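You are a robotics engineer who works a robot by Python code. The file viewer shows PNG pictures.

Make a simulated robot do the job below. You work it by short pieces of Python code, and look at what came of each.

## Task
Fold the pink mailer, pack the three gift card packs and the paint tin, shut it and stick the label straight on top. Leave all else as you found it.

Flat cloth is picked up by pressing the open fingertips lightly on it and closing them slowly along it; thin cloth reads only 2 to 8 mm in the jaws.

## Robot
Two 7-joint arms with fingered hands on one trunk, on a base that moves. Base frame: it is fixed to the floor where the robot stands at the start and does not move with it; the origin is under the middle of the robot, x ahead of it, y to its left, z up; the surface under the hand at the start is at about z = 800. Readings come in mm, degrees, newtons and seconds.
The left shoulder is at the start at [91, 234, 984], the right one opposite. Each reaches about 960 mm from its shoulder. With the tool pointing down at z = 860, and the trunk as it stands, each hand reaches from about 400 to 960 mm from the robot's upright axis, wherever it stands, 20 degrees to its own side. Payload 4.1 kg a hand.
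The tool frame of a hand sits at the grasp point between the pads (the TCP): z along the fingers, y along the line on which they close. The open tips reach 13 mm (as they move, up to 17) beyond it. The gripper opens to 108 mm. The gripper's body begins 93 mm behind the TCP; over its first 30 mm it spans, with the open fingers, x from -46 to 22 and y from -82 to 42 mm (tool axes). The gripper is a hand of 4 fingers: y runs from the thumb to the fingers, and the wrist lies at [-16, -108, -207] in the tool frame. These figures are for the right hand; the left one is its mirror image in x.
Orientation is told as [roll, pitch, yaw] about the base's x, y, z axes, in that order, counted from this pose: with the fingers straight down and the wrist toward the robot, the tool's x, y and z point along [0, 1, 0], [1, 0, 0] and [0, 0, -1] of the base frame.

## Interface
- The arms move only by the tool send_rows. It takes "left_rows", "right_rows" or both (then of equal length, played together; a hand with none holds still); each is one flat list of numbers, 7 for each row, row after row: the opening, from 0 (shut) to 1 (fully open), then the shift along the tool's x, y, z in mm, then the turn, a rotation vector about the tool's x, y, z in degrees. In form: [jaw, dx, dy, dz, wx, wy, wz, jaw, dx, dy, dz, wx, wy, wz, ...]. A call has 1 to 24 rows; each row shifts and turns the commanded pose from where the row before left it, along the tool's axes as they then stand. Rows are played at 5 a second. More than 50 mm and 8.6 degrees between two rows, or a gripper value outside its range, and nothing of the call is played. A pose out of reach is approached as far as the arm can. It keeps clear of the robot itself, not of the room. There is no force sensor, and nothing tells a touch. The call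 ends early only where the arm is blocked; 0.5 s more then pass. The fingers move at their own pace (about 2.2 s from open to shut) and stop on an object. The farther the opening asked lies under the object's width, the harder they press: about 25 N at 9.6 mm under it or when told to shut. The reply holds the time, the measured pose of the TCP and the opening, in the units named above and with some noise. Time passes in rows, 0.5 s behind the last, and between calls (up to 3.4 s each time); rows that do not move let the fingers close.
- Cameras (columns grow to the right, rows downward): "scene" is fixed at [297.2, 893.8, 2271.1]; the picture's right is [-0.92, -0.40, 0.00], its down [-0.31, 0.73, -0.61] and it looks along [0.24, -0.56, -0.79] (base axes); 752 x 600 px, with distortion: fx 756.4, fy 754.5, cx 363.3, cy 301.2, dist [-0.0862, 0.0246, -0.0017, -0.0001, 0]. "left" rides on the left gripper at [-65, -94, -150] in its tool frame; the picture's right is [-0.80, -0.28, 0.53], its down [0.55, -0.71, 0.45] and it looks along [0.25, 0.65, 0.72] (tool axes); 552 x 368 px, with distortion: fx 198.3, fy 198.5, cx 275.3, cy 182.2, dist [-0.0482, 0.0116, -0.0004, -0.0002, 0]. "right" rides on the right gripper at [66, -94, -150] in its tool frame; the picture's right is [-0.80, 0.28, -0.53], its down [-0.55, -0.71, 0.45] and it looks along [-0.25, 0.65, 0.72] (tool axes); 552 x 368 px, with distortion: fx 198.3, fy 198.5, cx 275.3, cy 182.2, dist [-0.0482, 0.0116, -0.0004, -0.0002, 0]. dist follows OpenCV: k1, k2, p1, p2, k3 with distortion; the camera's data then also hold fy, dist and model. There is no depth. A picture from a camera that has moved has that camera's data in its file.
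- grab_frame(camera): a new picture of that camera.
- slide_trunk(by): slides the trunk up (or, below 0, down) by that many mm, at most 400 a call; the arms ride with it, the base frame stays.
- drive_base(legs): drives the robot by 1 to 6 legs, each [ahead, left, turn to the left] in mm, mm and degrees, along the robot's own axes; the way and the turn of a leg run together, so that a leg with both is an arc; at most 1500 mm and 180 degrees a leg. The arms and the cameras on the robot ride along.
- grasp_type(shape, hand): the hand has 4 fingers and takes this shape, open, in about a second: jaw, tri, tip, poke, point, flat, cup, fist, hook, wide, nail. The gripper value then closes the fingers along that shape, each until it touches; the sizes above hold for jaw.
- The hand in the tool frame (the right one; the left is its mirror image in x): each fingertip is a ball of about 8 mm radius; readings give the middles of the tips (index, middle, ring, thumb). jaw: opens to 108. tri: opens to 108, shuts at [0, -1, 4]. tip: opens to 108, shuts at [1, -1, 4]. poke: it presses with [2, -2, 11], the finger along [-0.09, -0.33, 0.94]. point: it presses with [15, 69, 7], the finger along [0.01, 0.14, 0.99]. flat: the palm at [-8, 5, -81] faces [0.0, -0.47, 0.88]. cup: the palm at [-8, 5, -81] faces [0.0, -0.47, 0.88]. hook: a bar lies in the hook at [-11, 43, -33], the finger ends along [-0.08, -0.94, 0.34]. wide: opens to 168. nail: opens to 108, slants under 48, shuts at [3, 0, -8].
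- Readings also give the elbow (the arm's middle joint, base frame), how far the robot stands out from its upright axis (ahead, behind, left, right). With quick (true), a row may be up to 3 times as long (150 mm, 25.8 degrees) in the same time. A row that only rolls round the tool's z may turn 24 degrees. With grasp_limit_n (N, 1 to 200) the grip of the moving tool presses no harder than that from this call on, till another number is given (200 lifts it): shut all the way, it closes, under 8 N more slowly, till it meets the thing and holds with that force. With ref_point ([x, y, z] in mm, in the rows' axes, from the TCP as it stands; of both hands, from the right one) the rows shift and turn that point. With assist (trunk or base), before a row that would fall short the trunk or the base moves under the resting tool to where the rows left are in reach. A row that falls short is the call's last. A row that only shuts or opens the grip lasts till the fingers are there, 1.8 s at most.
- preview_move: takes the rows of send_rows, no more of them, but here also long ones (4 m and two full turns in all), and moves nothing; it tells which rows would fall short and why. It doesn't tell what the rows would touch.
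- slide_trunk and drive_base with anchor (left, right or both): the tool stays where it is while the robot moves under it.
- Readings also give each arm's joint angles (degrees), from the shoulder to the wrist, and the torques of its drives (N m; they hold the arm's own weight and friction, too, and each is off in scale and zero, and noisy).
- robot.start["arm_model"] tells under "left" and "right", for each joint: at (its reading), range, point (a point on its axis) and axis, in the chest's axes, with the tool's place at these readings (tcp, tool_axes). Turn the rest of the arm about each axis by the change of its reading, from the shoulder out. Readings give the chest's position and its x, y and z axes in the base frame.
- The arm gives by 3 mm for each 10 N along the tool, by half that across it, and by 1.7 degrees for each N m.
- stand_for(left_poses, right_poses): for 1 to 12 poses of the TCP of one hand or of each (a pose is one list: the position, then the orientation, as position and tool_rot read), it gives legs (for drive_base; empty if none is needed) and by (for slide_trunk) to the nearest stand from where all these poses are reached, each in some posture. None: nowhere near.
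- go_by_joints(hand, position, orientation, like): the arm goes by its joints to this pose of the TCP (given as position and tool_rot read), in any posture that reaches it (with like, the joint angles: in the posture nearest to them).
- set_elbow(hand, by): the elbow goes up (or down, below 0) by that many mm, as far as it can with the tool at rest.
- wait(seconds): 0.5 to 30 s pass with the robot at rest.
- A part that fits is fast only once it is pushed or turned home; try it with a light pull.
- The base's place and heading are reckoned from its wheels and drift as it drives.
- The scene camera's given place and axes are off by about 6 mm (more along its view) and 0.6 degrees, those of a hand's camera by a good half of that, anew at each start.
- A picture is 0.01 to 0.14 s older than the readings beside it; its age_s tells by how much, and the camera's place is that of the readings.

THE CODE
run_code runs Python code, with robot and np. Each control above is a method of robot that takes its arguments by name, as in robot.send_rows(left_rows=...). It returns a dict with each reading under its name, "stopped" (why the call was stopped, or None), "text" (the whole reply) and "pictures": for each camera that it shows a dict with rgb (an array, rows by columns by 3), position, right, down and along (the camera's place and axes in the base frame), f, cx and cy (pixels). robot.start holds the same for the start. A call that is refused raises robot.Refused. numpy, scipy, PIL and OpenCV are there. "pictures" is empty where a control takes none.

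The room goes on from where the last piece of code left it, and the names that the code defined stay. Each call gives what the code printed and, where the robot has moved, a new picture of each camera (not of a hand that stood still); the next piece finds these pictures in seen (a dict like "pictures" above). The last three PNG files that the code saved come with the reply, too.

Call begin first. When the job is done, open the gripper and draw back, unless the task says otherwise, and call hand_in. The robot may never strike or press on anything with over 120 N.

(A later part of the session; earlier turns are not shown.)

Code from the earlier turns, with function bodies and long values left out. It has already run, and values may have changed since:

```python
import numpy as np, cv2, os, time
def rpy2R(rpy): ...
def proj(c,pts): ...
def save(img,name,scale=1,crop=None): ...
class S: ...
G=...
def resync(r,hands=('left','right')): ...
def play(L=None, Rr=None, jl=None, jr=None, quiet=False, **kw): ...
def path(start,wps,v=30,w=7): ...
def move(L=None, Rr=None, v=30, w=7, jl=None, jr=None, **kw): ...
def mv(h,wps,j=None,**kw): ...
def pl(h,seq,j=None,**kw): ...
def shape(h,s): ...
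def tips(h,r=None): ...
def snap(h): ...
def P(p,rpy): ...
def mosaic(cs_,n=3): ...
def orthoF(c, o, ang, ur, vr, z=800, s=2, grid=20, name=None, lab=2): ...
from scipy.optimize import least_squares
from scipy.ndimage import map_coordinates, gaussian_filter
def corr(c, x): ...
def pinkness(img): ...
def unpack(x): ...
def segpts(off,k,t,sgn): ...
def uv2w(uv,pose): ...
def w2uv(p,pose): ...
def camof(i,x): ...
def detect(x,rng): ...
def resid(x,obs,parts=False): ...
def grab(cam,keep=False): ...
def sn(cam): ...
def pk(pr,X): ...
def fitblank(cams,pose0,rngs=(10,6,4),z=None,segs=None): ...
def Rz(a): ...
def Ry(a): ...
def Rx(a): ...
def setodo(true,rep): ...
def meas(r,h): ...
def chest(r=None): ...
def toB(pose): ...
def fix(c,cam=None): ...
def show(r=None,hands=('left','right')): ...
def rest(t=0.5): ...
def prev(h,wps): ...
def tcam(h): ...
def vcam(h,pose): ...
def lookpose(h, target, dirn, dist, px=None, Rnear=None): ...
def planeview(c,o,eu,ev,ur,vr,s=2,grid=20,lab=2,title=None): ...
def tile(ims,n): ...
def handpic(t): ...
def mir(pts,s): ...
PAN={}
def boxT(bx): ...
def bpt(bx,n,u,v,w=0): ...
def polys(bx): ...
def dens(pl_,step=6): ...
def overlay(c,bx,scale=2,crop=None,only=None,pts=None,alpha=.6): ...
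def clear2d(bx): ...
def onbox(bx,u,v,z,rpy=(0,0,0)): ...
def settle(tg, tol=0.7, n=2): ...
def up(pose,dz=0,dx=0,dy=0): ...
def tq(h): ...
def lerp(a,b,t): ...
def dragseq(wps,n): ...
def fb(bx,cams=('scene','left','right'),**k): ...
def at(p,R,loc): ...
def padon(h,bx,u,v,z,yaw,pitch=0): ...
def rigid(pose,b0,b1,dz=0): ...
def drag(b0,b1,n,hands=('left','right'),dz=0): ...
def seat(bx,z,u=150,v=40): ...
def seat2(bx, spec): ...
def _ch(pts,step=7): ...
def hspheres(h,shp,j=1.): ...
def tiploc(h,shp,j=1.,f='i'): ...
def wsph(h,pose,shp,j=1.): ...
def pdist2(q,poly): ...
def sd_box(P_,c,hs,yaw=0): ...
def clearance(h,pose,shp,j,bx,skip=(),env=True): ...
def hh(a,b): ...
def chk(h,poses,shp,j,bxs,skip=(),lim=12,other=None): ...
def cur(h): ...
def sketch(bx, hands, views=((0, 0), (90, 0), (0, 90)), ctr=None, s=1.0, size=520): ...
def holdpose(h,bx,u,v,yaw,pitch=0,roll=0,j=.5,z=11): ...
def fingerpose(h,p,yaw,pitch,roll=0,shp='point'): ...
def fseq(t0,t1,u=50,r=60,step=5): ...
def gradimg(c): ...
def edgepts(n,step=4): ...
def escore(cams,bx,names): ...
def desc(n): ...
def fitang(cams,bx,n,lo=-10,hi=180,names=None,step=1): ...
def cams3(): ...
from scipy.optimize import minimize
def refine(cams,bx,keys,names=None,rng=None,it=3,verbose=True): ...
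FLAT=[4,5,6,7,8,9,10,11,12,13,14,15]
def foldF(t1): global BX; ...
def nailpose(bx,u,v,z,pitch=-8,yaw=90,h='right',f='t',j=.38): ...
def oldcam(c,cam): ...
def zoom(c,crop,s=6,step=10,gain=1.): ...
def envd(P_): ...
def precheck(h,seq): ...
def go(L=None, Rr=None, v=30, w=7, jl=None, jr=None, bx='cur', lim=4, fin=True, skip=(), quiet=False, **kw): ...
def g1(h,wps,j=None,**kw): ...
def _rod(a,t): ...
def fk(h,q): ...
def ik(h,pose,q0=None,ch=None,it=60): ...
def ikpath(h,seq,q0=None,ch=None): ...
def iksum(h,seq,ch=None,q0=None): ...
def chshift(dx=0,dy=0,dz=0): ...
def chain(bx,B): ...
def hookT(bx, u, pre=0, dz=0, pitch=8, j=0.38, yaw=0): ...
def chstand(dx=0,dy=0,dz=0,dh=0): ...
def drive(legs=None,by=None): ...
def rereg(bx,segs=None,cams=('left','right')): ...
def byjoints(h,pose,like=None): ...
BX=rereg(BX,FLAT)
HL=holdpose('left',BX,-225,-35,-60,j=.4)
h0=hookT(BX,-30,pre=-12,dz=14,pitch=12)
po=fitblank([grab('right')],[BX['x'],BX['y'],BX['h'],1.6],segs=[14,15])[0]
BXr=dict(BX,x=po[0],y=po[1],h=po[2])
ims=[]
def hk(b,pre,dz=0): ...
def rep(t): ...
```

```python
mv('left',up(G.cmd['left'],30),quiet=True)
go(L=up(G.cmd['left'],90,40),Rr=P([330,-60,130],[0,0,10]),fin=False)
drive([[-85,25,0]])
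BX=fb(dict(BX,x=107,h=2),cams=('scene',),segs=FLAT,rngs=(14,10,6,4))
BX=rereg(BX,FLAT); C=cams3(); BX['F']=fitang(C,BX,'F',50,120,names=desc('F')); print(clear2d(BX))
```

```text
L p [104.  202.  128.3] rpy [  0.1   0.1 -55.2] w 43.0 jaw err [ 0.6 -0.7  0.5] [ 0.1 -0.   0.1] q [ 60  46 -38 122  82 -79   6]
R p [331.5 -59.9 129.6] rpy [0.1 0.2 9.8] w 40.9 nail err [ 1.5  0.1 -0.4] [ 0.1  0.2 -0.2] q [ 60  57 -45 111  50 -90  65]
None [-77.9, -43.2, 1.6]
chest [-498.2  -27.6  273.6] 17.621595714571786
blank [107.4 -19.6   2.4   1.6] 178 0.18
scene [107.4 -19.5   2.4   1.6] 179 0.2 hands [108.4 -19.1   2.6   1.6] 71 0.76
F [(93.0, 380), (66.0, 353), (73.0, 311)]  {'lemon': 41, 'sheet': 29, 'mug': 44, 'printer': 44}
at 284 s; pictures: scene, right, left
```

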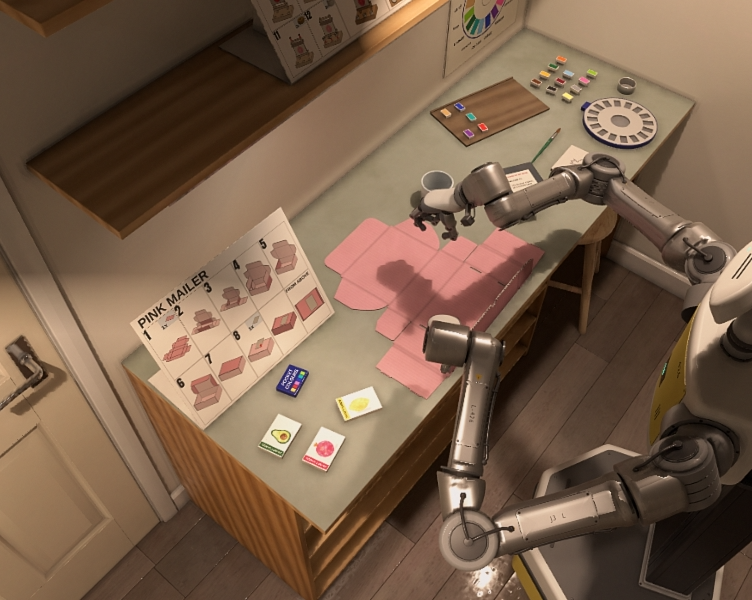

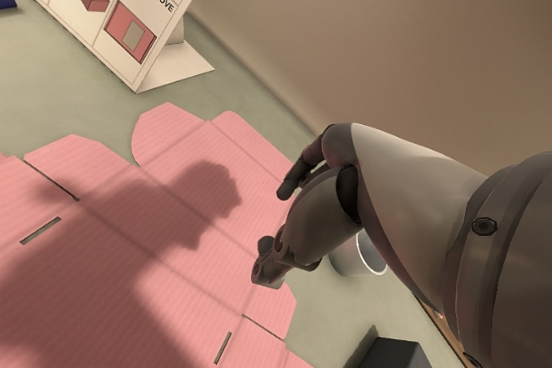

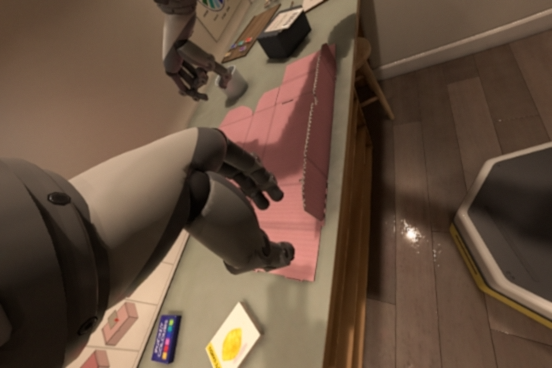

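```python
def jawat(h,p,yaw,pitch=0,j=.5,f='i',shp='jaw',roll=0):
    return at(p,Rz(yaw)@rpy2R([roll,pitch,0]),tiploc(h,shp,j,f))
p1=jawat('left',bpt(BX,'base',18,-52,30),0,0,.55,'m')
p2=up(p1,0,-(52-76.7+10)*-1-65-0,0)
p2=up(p1,0,-(76.7-52-11)-65,0)
print(prev('left',[up(p1,90),p1,p2]))
go(L=[up(p1,100),p1],Rr=P([250,-250,150],[0,0,10]),jl=.55)
mv('left',up(p1,0,-50),v=8)
BX=fb(dict(BX,x=BX['x']-36),cams=('scene',),segs=FLAT,rngs=(14,10,6,4))
```

```text
every row is in reach
L p [ 19.1 -50.8  32.6] rpy [ 0.1 -0.3 -0.4] w 58.2 jaw err [0. 0. 0.] [0. 0. 0.] q [ 79  14 -80 117  40 -95  98]
R p [ 248.7 -248.5  149.4] rpy [-0.1 -0.4 10. ] w 40.9 nail err [0. 0. 0.] [0. 0. 0.] q [ 46  80 -34 114  62 -76  51]
L p [-31.7 -47.   36.1] rpy [ 0.  -0.4  0.1] w 58.7 jaw err [0.4 3.  1.4] [ 0.  -0.4  0.1] q [  78   14  -81  126   40 -102  104]
blank [ 71.7 -19.9   0.7   1.6] 164 0.21
at 290 s; pictures: scene, right, left
```

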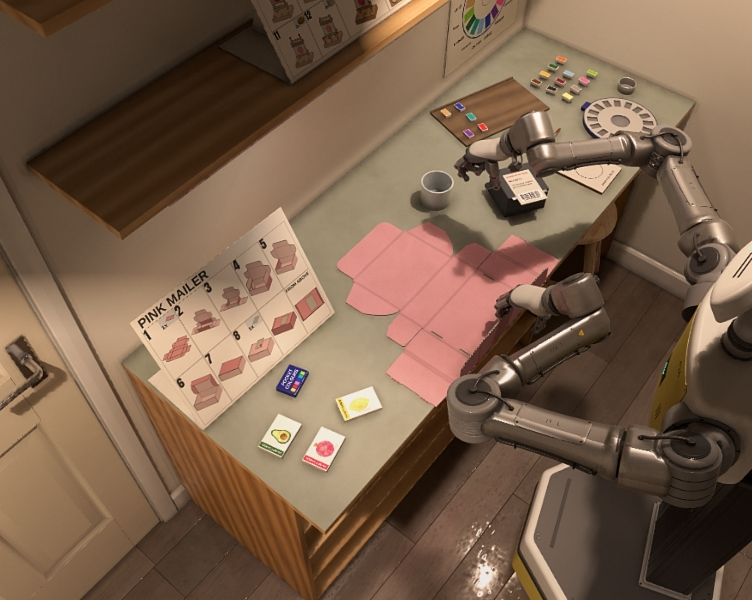

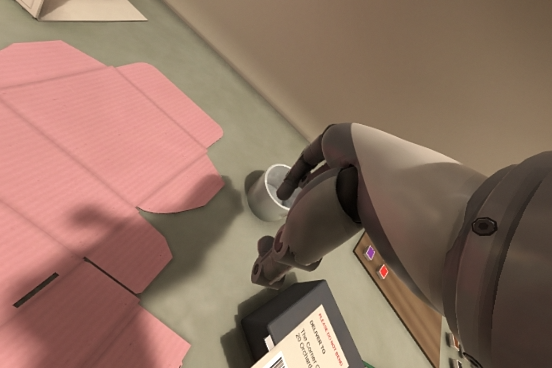

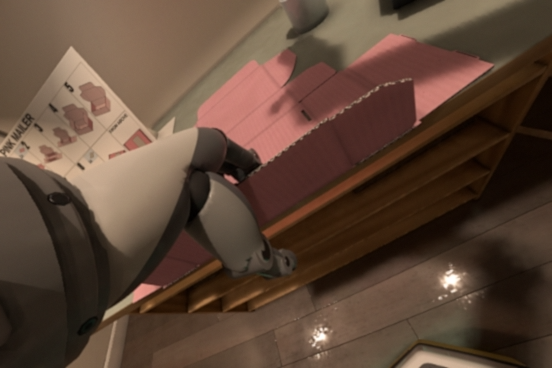

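```python
mv('left',up(G.cmd['left'],0,-32),v=8)
mv('left',up(G.cmd['left'],0,12),quiet=True); mv('left',up(G.cmd['left'],90,10),quiet=True)
BX=fb(dict(BX,x=BX['x']-32),cams=('scene',),segs=FLAT,rngs=(14,10,6,4)); C=cams3(); BX['F']=fitang(C,BX,'F',50,120,names=desc('F')); print()
Bs=[3,8,15,24,33,45,60,75,90,98]
bxs=[chain(BX,b) for b in Bs]
sw=bxs+[dict(BX,B=b,L=5) for b in (100,112,124)]
best=[]
for u in (-225,-240):
  for v in (0,15,30):
    for yaw in (-90,-70,-50,-30):
        H=holdpose('left',BX,u,v,yaw,j=.35)
        c=chk('left',[H]*4,'jaw',.35,[sw[8],sw[9],sw[-2],sw[-1]],skip=('table','Ol','Rl','Il','base'),lim=100)
        best.append((list(c.values())[0][0],u,v,yaw,list(c.items())[:2],iksum('left',[H])[0]))
for b in sorted(best,key=lambda t:-t[0])[:10]: print(b)
```

```text
L p [-65.  -47.6  36.2] rpy [-0.2  0.   0. ] w 58.8 jaw err [-1.   2.3  1.5] [-0.2 -0.   0. ] q [  83   15  -84  131   43 -102  112]
blank [ 40.8 -21.1  -0.3   1.6] 161 0.15
F [(92.0, 241), (90.0, 236), (71.0, 191)]  
(17.5, -240, 0, -30, [('EBl', (17.5, 'i', 3)), ('Dl', (38.8, 'body', 2))], 'ikerr 0 margin 22')
(13.6, -240, 15, -30, [('EBl', (13.6, 'i', 3)), ('Dl', (38.7, 'body', 1))], 'ikerr 0 margin 25')
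(13.3, -240, 30, -30, [('EBl', (13.3, 'i', 1)), ('Dl', (40.9, 'body', 0))], 'ikerr 0 margin 28')
(11.3, -240, 0, -90, [('EBl', (11.3, 'r', 3)), ('Dl', (27.6, 'm', 3))], 'ikerr 0 margin 44')
(10.3, -240, 0, -70, [('EBl', (10.3, 'm', 3)), ('Dl', (27.6, 'i', 3))], 'ikerr 0 margin 35')
(9.4, -240, 0, -50, [('EBl', (9.4, 'm', 3)), ('Dl', (33.6, 'i', 3))], 'ikerr 0 margin 27')
(7.2, -240, 15, -50, [('EBl', (7.2, 'm', 2)), ('Dl', (34.3, 'i', 1))], 'ikerr 0 margin 30')
(7.1, -225, 0, -30, [('EBl', (7.1, 'i', 3)), ('Dl', (25.2, 'body', 2))], 'ikerr 0 margin 22')
(6.4, -225, 0, -90, [('EBl', (6.4, 'r', 3)), ('Dl', (13.2, 'i', 3))], 'ikerr 0 margin 43')
(4.5, -240, 30, -50, [('EBl', (4.5, 'i', 2)), ('Dl', (36.0, 'body', 1))], 'ikerr 0 margin 33')
at 293 s; pictures: scene, left
```

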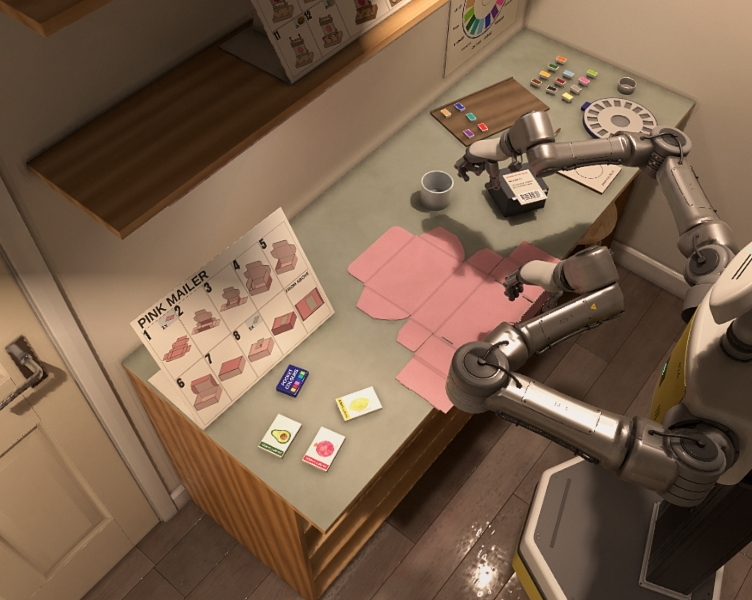

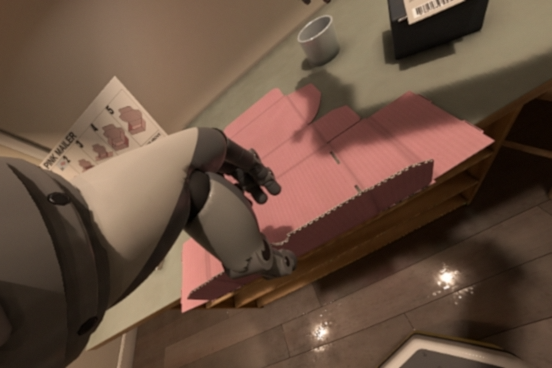

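```python
go(L=[P([0,200,130],[0,-20,-25])],Rr=P([330,-130,200],[0,5,10]))
shape('left','point')
def tilted(bx,a):
    # rotate about the table edge (x=0,z=-1), far end up
    d=dict(bx); d['py']=-a; r_=np.radians(a); d['x']=bx['x']*np.cos(r_)-1.3*np.sin(r_); d['z']=bx['x']*np.sin(r_); return d
def tiltpose(a,dz=0):
    b=tilted(BX,a); return fingerpose('left',bpt(b,'base',-232,-62,8.8)+[0,0,dz],-25,-25)
print(chk('left',[tiltpose(a) for a in (0,10,20,25)],'point',1,[tilted(BX,a) for a in (0,10,20,25)],lim=25))
g1('left',[tiltpose(0,40),tiltpose(0,8)])
pl('left',[tiltpose(0,4),tiltpose(0,1)]+[tiltpose(a) for a in (0,3,6,9,12,15)])
C=cams3(); print(tips('left')[0])
save(overlay(C[2],dict(tilted(BX,15),B=-8,L=-4),2),'a.png')
```

```text
L p [ -2.3 197.8 131.4] rpy [ -0.3 -19.9 -24.9] w 58.6 jaw err [0. 0. 0.] [0. 0. 0.] q [ 68  67 -74 141  30 -50  69]
R p [ 330.3 -128.6  200. ] rpy [0.1 4.9 9.8] w 40.9 nail err [0. 0. 0.] [0. 0. 0.] q [ 70  58 -43  88  61 -89  45]
{'Il': (0.0, 'iT', 0), 'table': (14.1, 'iT', 3)}
L p [-67.9 252.3 -11.3] rpy [  0.1 -24.7 -25.2] w 0.1 point err [0. 0. 0.] [0. 0. 0.] q [ 33  70 -70 136  -6 -34  71]
L p [-71.7 249.4 -23.9] rpy [ -0.1 -25.5 -24.5] w 0.1 point err [-0.7 -1.7  0.9] [-0.3 -0.4  0.5] q [ 30  69 -68 135 -10 -33  71]
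[-20.2 209.7   7.9]
at 304 s; pictures: scene, right, left, a.png
```

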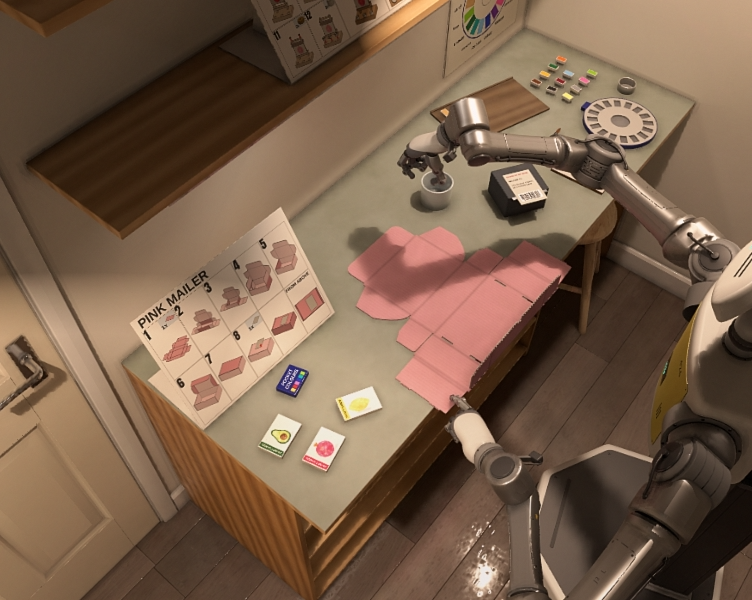

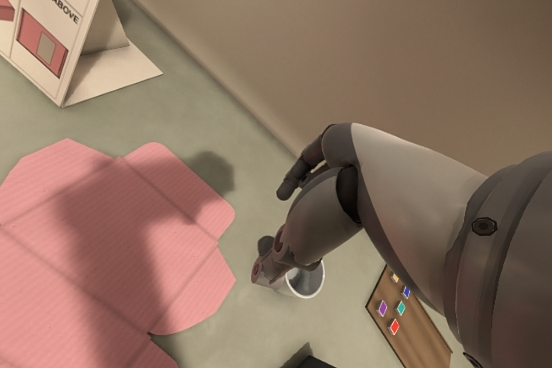

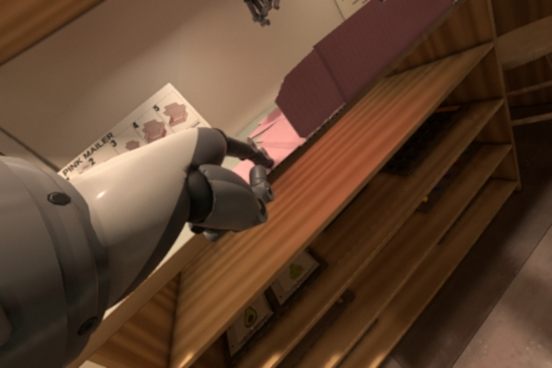

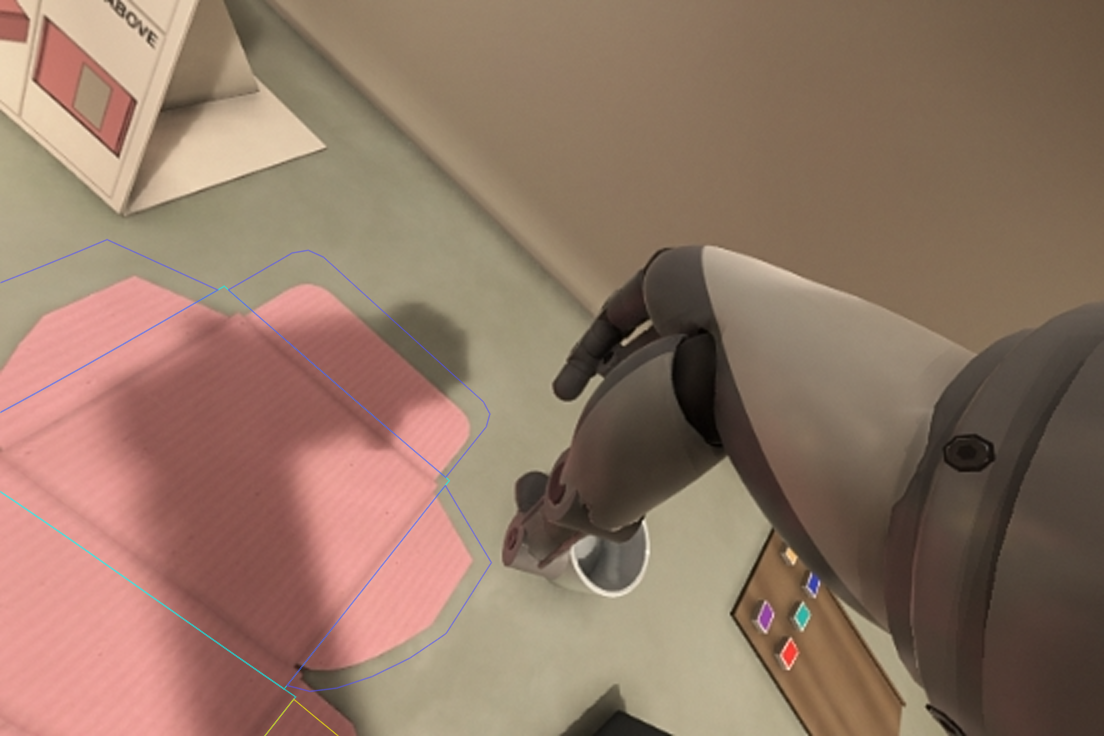

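```python
for i in range(3):
    mv('left',up(G.cmd['left'],-4,-1),v=2,quiet=True); print(tips('left')[0],G.last['left_fingertips'][0],tq('left')[[0,3,5]])
C=cams3()
save(overlay(C[2],BX,2),'a.png')
```

```text
[-23.  210.9   3. ] [-14.9, 67.4, -0.2] [10.7  4.5  0.2]
[-25.8 211.8  -3.2] [-15.2, 66.1, 0.3] [9.6 4.8 0.3]
[-25.8 211.8  -6. ] [-15.0, 66.6, -0.8] [10.8  3.9  0.2]
at 307 s; pictures: scene, left, a.png
```

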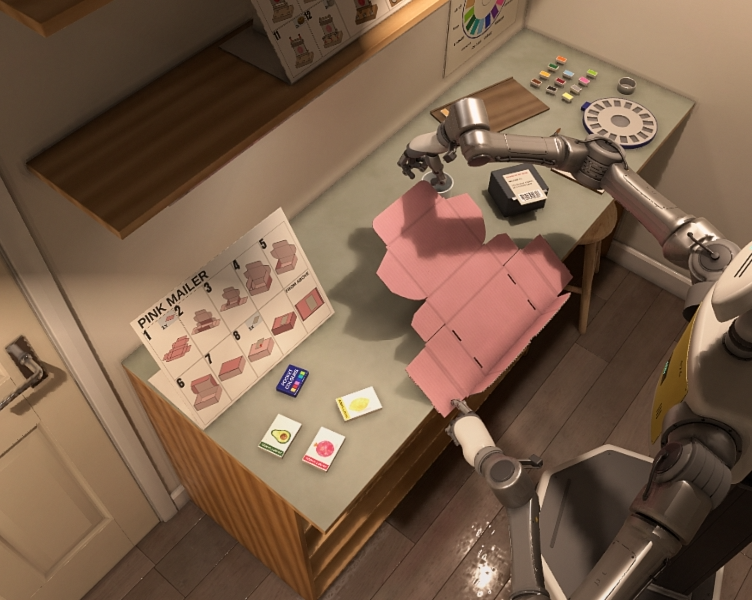

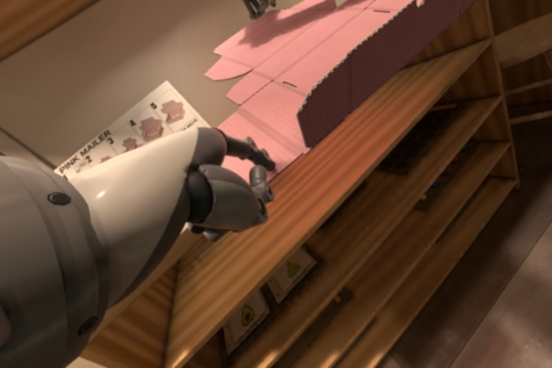

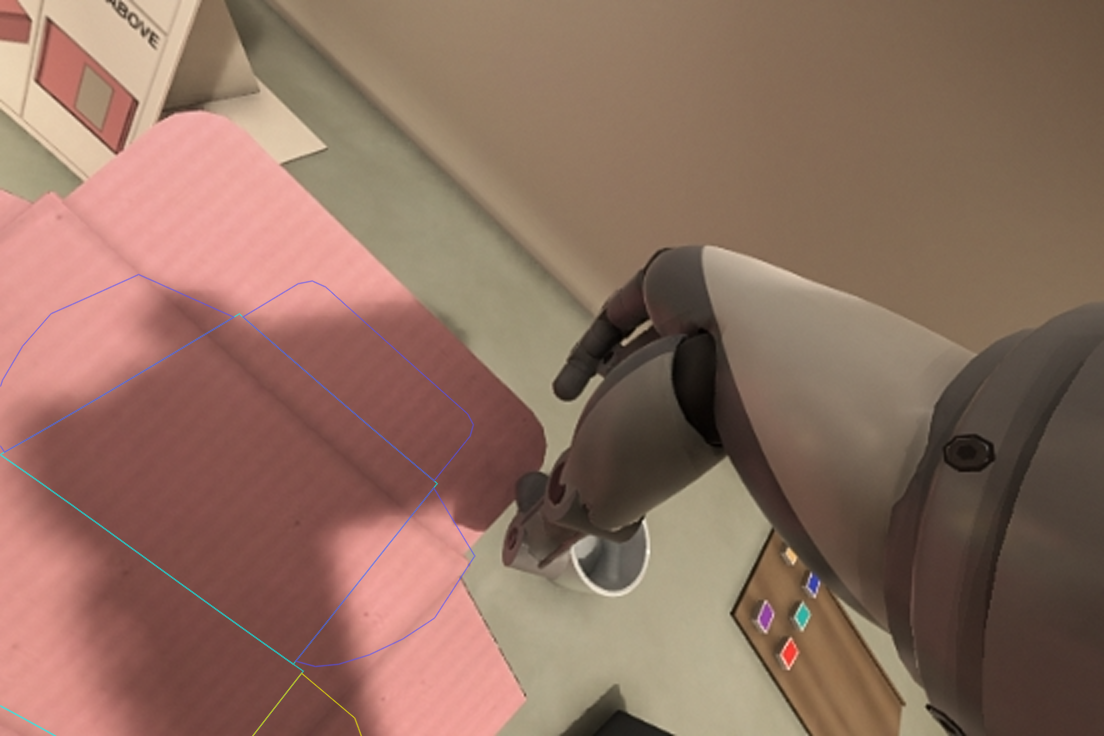

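```python
def blurcam(c,s):
    d=dict(c); f=np.log(gaussian_filter(c['rgb'].astype(float),(s,s,0))+12); gy,gx=np.gradient(f,axis=(0,1)); d['gx']=gx*s/.9; d['gy']=gy*s/.9; return d
def fitfree(cams,f,x0,sc,names=None,sig=(4,2,.8),ntry=1):
    names=names or list(PAN); x_=np.array(x0,float); sc=np.array(sc,float)
    for s in sig:
        cb=[blurcam(c,s if c['cam']!='scene' else max(.7,s/2)) for c in cams]
        r=minimize(lambda y:-escore(cb,f(x_+y*sc),names),np.zeros(len(x_)),method='Nelder-Mead',options=dict(initial_simplex=np.vstack([np.zeros(len(x_)),np.eye(len(x_))*s/2]),xatol=.1,fatol=.5,maxfev=250))
        x_=x_+r.x*sc
    print(x_,int(-r.fun)); return f(x_),x_
f=lambda y:dict(tilted(dict(BX,x=y[0],y=y[1],h=y[2]),y[3]),B=y[4],L=y[5])
bt,xt=fitfree(C,f,[40.8,-21,-.3,29,-8,-4],[2,2,.6,2,3,3],names=['base','B','L','T','Dl','Dr','EBl','EBr','Or','Ir','Il'])
print(bpt(bt,'T',0,368.5),bpt(bt,'T',103,350),bpt(bt,'T',-103,350))
save(overlay(C[2],bt,2),'a.png'); save(overlay(C[0],bt,3,(340,150,600,430)),'b.png')
```

```text
[ 35.5 -19.6  -0.3  34.   -7.  -11.2] 792
[367.6 -21.4 156.8] [ 349.3 -124.3  151.7] [350.4  81.7 151.7]
at 307 s; pictures: a.png, b.png
```

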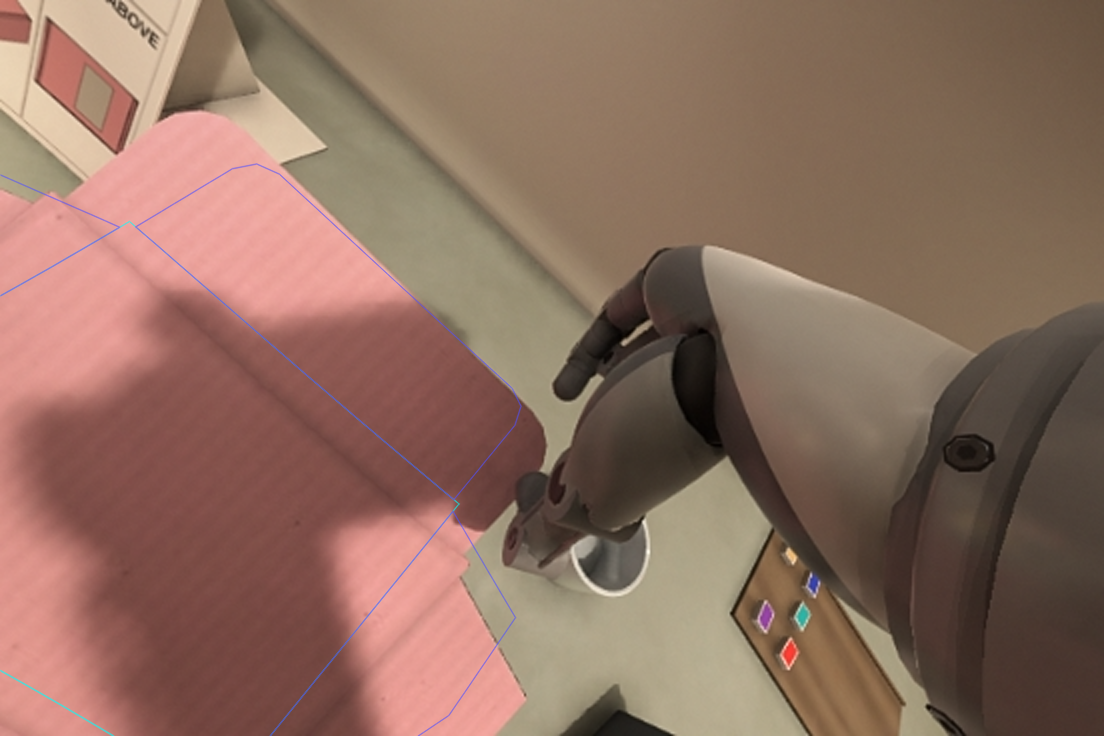

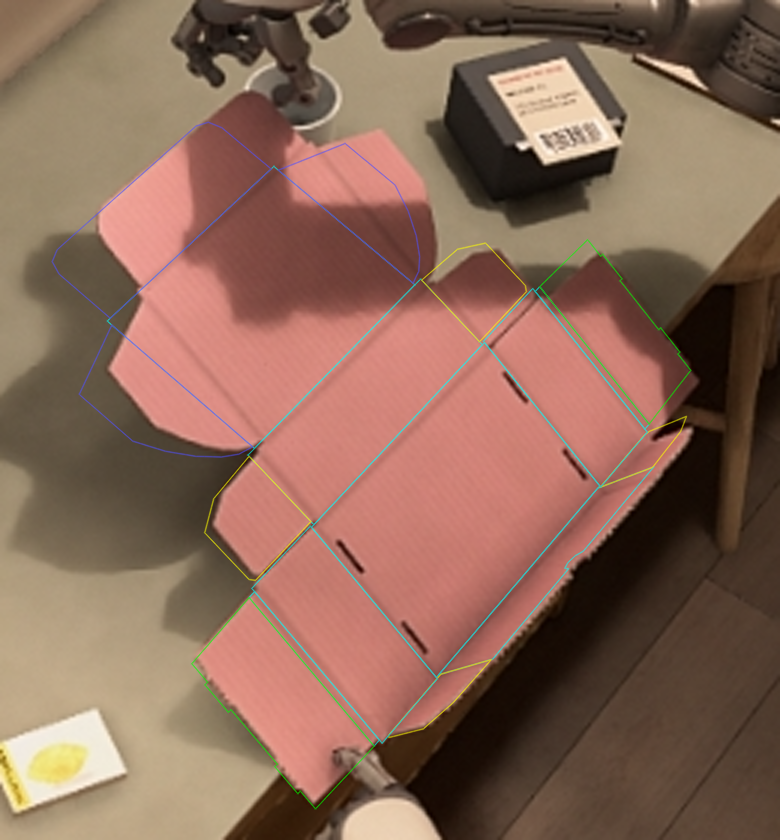

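```python
def fitpts(obs,f,x0,prior=None):
    def r(y):
        b=f(y); e=np.concatenate([proj(c,bpt(b,n,u,v))[0]-np.array(px) for c,n,u,v,px in obs])
        return e if prior is None else np.r_[e,(y-np.array(x0))/np.array(prior)]
    s=least_squares(r,x0,loss='soft_l1'); print(s.x,np.round(s.fun[:2*len(obs)],1)); return f(s.x),s.x
sp=lambda x_,y_:(340+x_/3-.33,150+y_/3-.33); rp=lambda x_,y_:(x_/2-.25,y_/2-.25)
obs=[(C[0],'Dl',-172,273,sp(109,369)),(C[0],'Dr',172,273,sp(381,130)),(C[0],'Il',-270.5,72,sp(195,662)),(C[0],'Ir',270.5,72,sp(598,253)),(C[0],'Ir',270.5,-72,sp(698,381)),(C[0],'Il',-270.5,-72,sp(313,805)),
 (C[2],'L',-107.2,299.8,rp(53,193)),(C[2],'Dr',172,273,rp(526,696)),(C[2],'L',107.2,299.8,rp(468,564))]
bt,xt=fitpts(obs,f,[40.8,-21,-.3,29,-3,-1],[5,5,3,10,5,3])
print(bpt(bt,'T',0,368.5),bpt(bt,'T',103,350),bpt(bt,'T',-103,350))
print(clearance('right',G.cmd['right'],'nail',.38,bt))
save(overlay(C[2],bt,2),'a.png'); save(overlay(C[0],bt,3,(340,150,600,430)),'b.png')
```

```text
[ 29.1 -21.6  -2.1  32.5  -0.1  -0.1] [-1.9  0.4  0.2 -2.  -1.8 -0.5  0.9 -1.6  2.  -0.3 -0.3  1.  -0.3  0.7  1.7  0.1 -1.3 -0.7]
[335.  -32.9 213.6] [ 315.6 -135.3  203.7] [323.1  70.6 203.7]
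{'base': (248.0, 't'), 'F': (397.2, 't'), 'B': (176.2, 't'), 'L': (35.7, 'tT'), 'T': (3.9, 'tT'), 'EFr': (397.2, 't'), 'EBr': (177.7, 't'), 'Or': (247.0, 't'), 'Rr': (263.6, 't'), 'Ir': (265.8, 't'), 'Dr': (40.1, 'tT'), 'EFl': (453.7, 't'), 'EBl': (280.4, 't'), 'Ol': (331.3, 't'), 'Rl': (385.9, 't'), 'Il': (391.0, 't'), 'Dl': (206.7, 'tT'), 'table': (198.2, 'iT'), 'mug': (143.4, 'iT'), 'printer': (243.9, 't'), 'label': (257.7, 't'), 'sheet': (277.8, 'body'), 'packs': (454.1, 'iT')}
at 307 s; pictures: a.png, b.png
```

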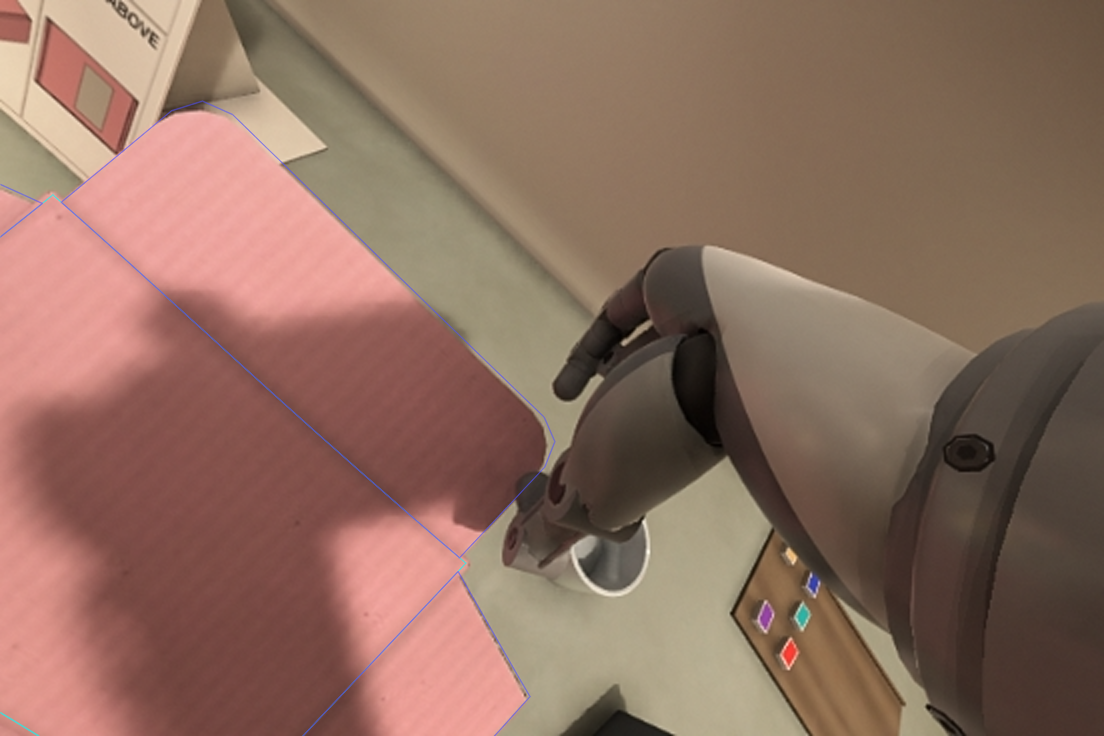

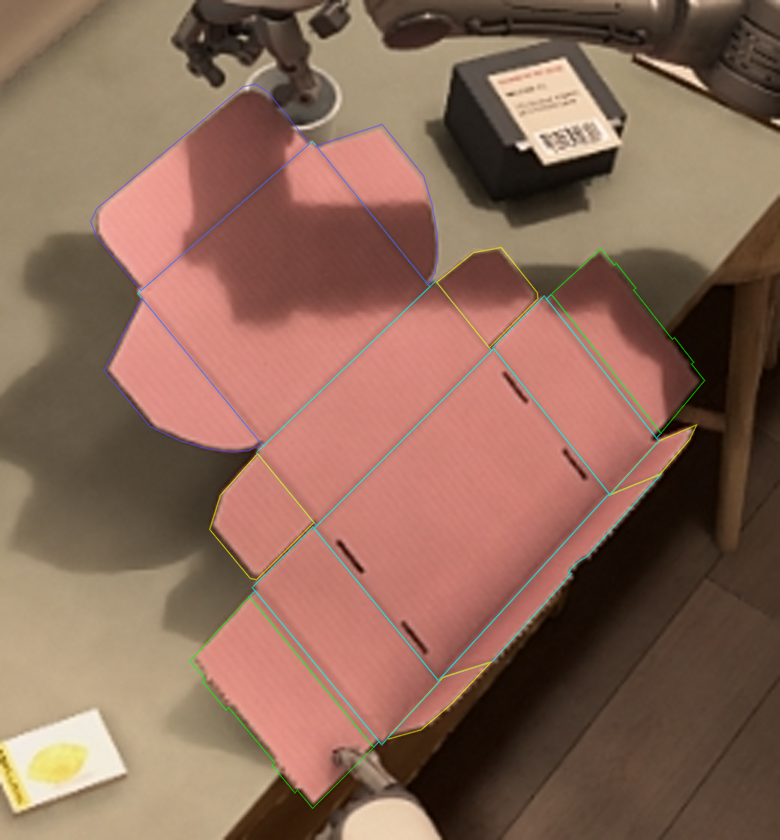

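```python
mv('left',up(G.cmd['left'],7,0),v=1.5,quiet=True); print(tips('left')[0])
mv('right',up(G.cmd['right'],20,70),v=15,quiet=True)
C=cams3()
best=max(((escore(C,f([x_,-21.6,-2,a,0,0]),['L','T','Dl','Dr','EBl','EBr']),x_,a) for x_ in (26,29,32) for a in np.arange(0,34,1.)))
print(best)
bt,xt=fitfree(C,lambda y:f([*y,0,0]),[best[1],-21.6,-2,best[2]],[2,2,.6,1],names=['base','B','L','T','Dl','Dr','EBl','EBr','Or','Ir','Il'],sig=(2,.8))
print(bpt(bt,'T',0,368.5))
save(overlay(C[2],bt,2),'a.png')
```

```text
[-24.5 211.    2.2]
(np.float64(728.5862488300002), 26, np.float64(14.0))
[ 26.1 -21.3  -2.4  13.9] 1140
[382.4 -36.1  95.9]
at 311 s; pictures: scene, right, left, a.png
```

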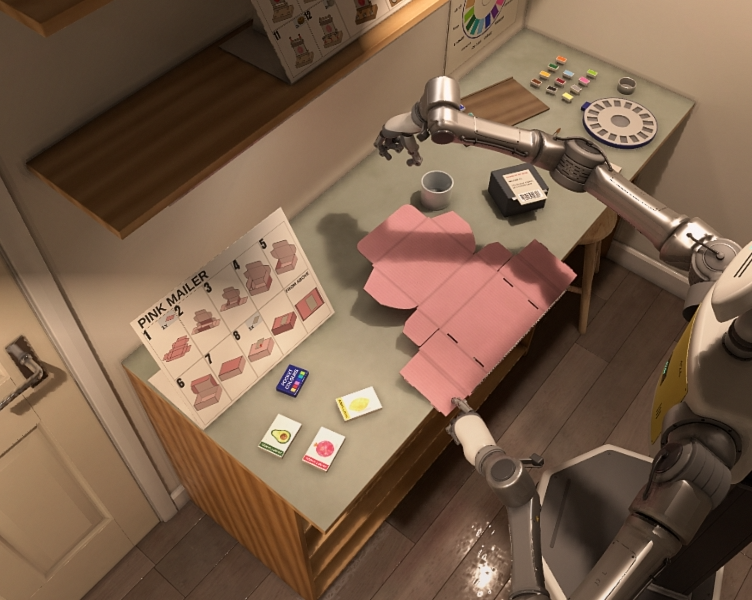

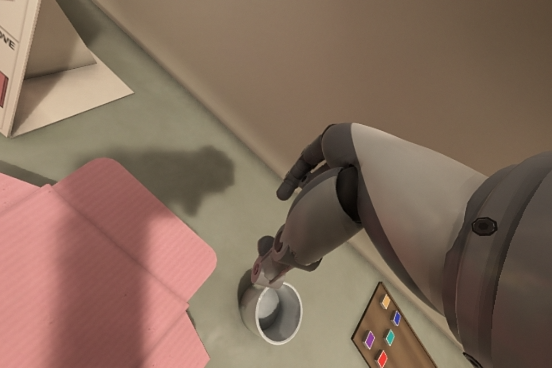

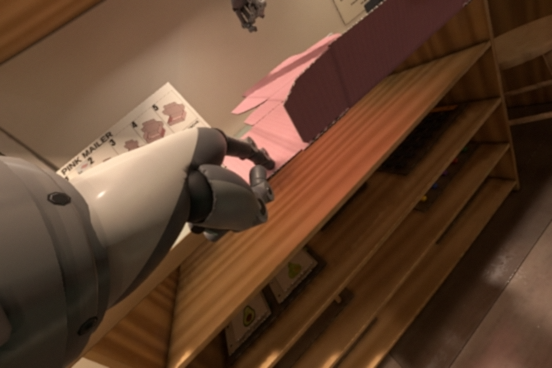

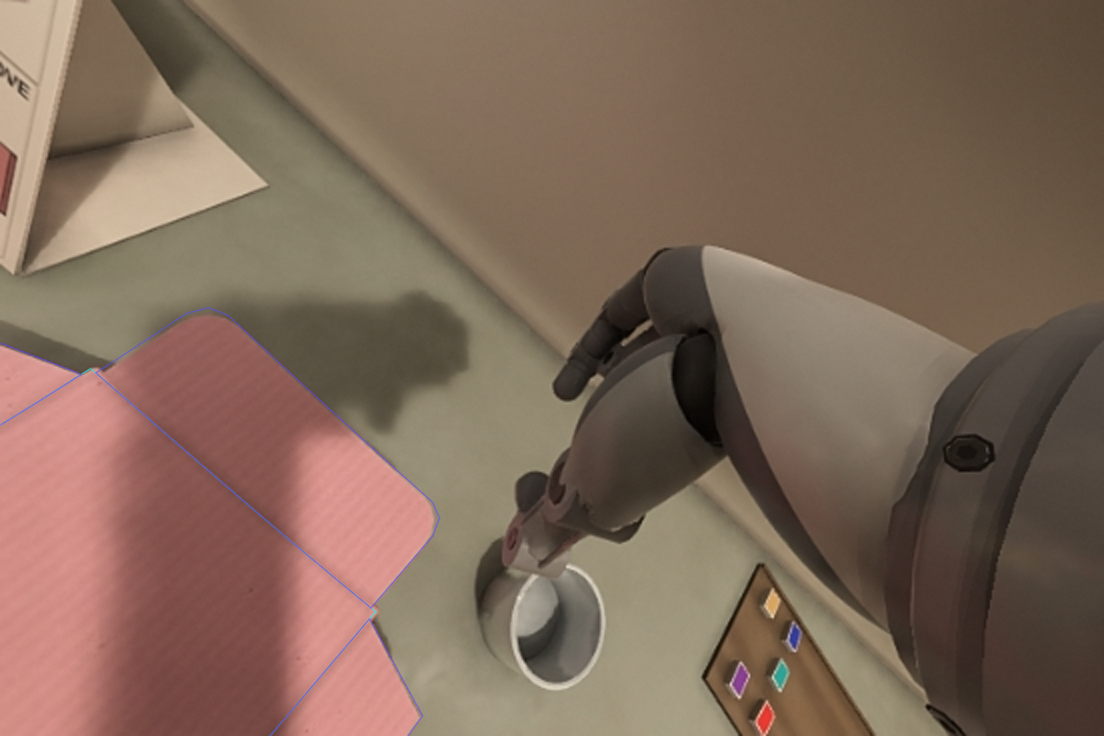

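```python
def underT(b,u,d,w,pitch=18):
    return at(bpt(b,'T',u,368.5-d,w),Rz(b['h'])@rpy2R([0,pitch,0]),tiploc('right','nail',.38,'i'))
s=[underT(bt,-30,-18,25),underT(bt,-30,-18,-13),underT(bt,-30,7,-13),underT(bt,-30,7,-9.5)]
for p_ in s: print(chk('right',[p_],'nail',.38,bt,lim=20))
g1('right',[up(s[0],40),s[0],s[1]],bx=bt,lim=2)
mv('right',s[2:],v=5)
C=cams3(); save(overlay(C[2],bt,2),'a.png')
```

```text
{}
{'T': (9.1, 'tT', 0)}
{'T': (3.9, 'iT', 0), 'L': (13.7, 'tT', 0)}
{'T': (0.4, 'iT', 0), 'L': (16.6, 'tT', 0)}
R p [373.7  -7.2  90.2] rpy [ 0.2 17.7 -2.7] w 40.9 nail err [0. 0. 0.] [0. 0. 0.] q [ 80  32 -53  48  60 -86  48]
R p [350.   -2.9  88.2] rpy [ 0.1 18.2 -2.1] w 40.9 nail err [0.4 3.1 1.7] [0.1 0.2 0.2] q [ 76  35 -52  59  59 -89  53]
at 317 s; pictures: scene, right, left, a.png
```

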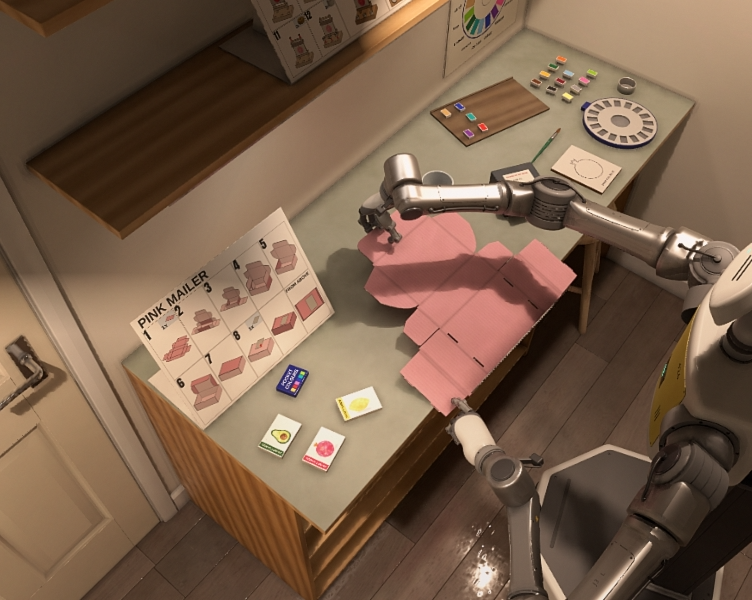

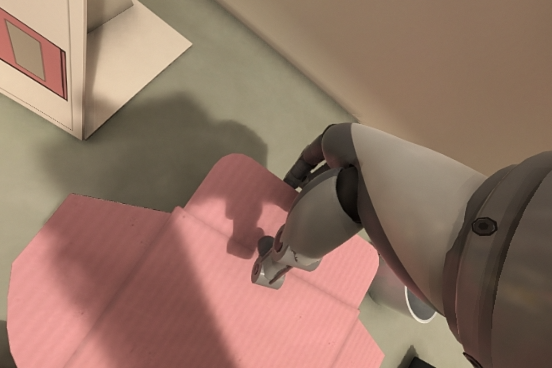

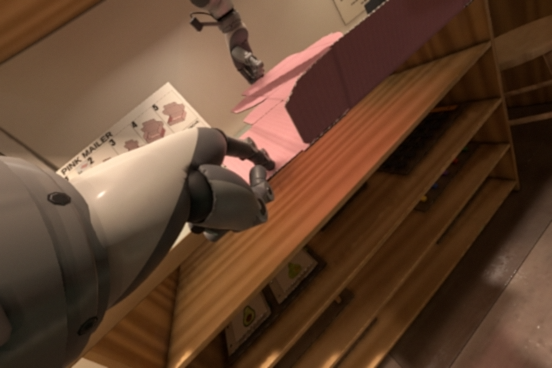

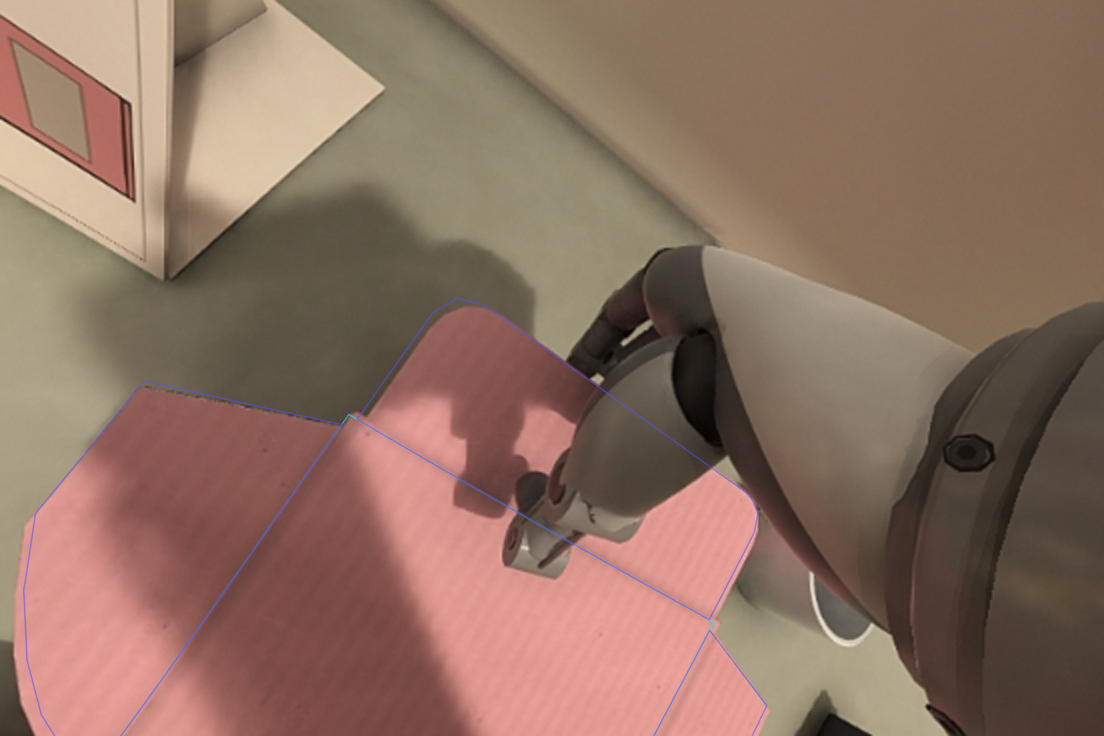

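```python
mv('left',up(G.cmd['left'],12),v=3,quiet=True)
mv('left',up(G.cmd['left'],70,10,10),quiet=True)
shape('left','jaw')
C=cams3()
bt,xt=fitfree(C,lambda y:f([*y,0,0]),xt,[2,2,.6,1],names=['base','B','L','T','Dl','Dr','EBl','EBr','Or','Ir','Il'],sig=(2,.8))
BX=dict(BX,x=xt[0],y=xt[1],h=xt[2])
HL=holdpose('left',BX,-238,28,-30,j=.35)
g1('left',[up(HL,70),up(HL,32)],j=.35,bx=bt)
play(path(G.cmd['left'],[up(HL,-7)],v=39/10),path(G.cmd['right'],[up(G.cmd['right'],0,-6)],v=.6))
print(tips('left')[:,2],tips('right')[0],G.last['right_fingertips'][0])
C=cams3()
f2=lambda y:dict(BX,x=y[0],y=y[1],h=y[2],B=y[3],L=y[4],T=y[5])
b2,x2=fitfree(C,f2,[*xt[:3],17,2,0],[2,2,.6,2,3,3],names=['base','B','L','T','Dl','Dr','EBl','EBr','Or','Ir','Il'])
save(overlay(C[2],b2,2),'a.png')
```

```text
[ 26.1 -22.7  -2.3  14. ] 1227
L p [ 63.  215.3  47.2] rpy [  0.    0.1 -32.4] w 38.1 jaw err [0. 0. 0.] [0. 0. 0.] q [ 83  57 -88 120  61 -44  44]
L p [ 65.6 212.8  16.4] rpy [  0.4   0.2 -32.1] w 37.1 jaw err [ 1.8 -1.1  8.7] [ 0.4 -0.   0.2] q [ 79  55 -88 118  56 -43  45]
R p [343.4  -3.5  88.8] rpy [ 0.1 18.2 -2.1] w 42.0 nail err [-0.2  2.5  2.3] [0.1 0.2 0.2] q [ 75  36 -51  61  59 -90  54]
[12.5 12.5 16.1 13.4] [372.7  -3.7  87.5] [0.9, 28.2, -7.9]
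[ 20.7 -20.7  -2.8  11.7   8.9   8. ] 1030
at 327 s; pictures: scene, right, left, a.png
```

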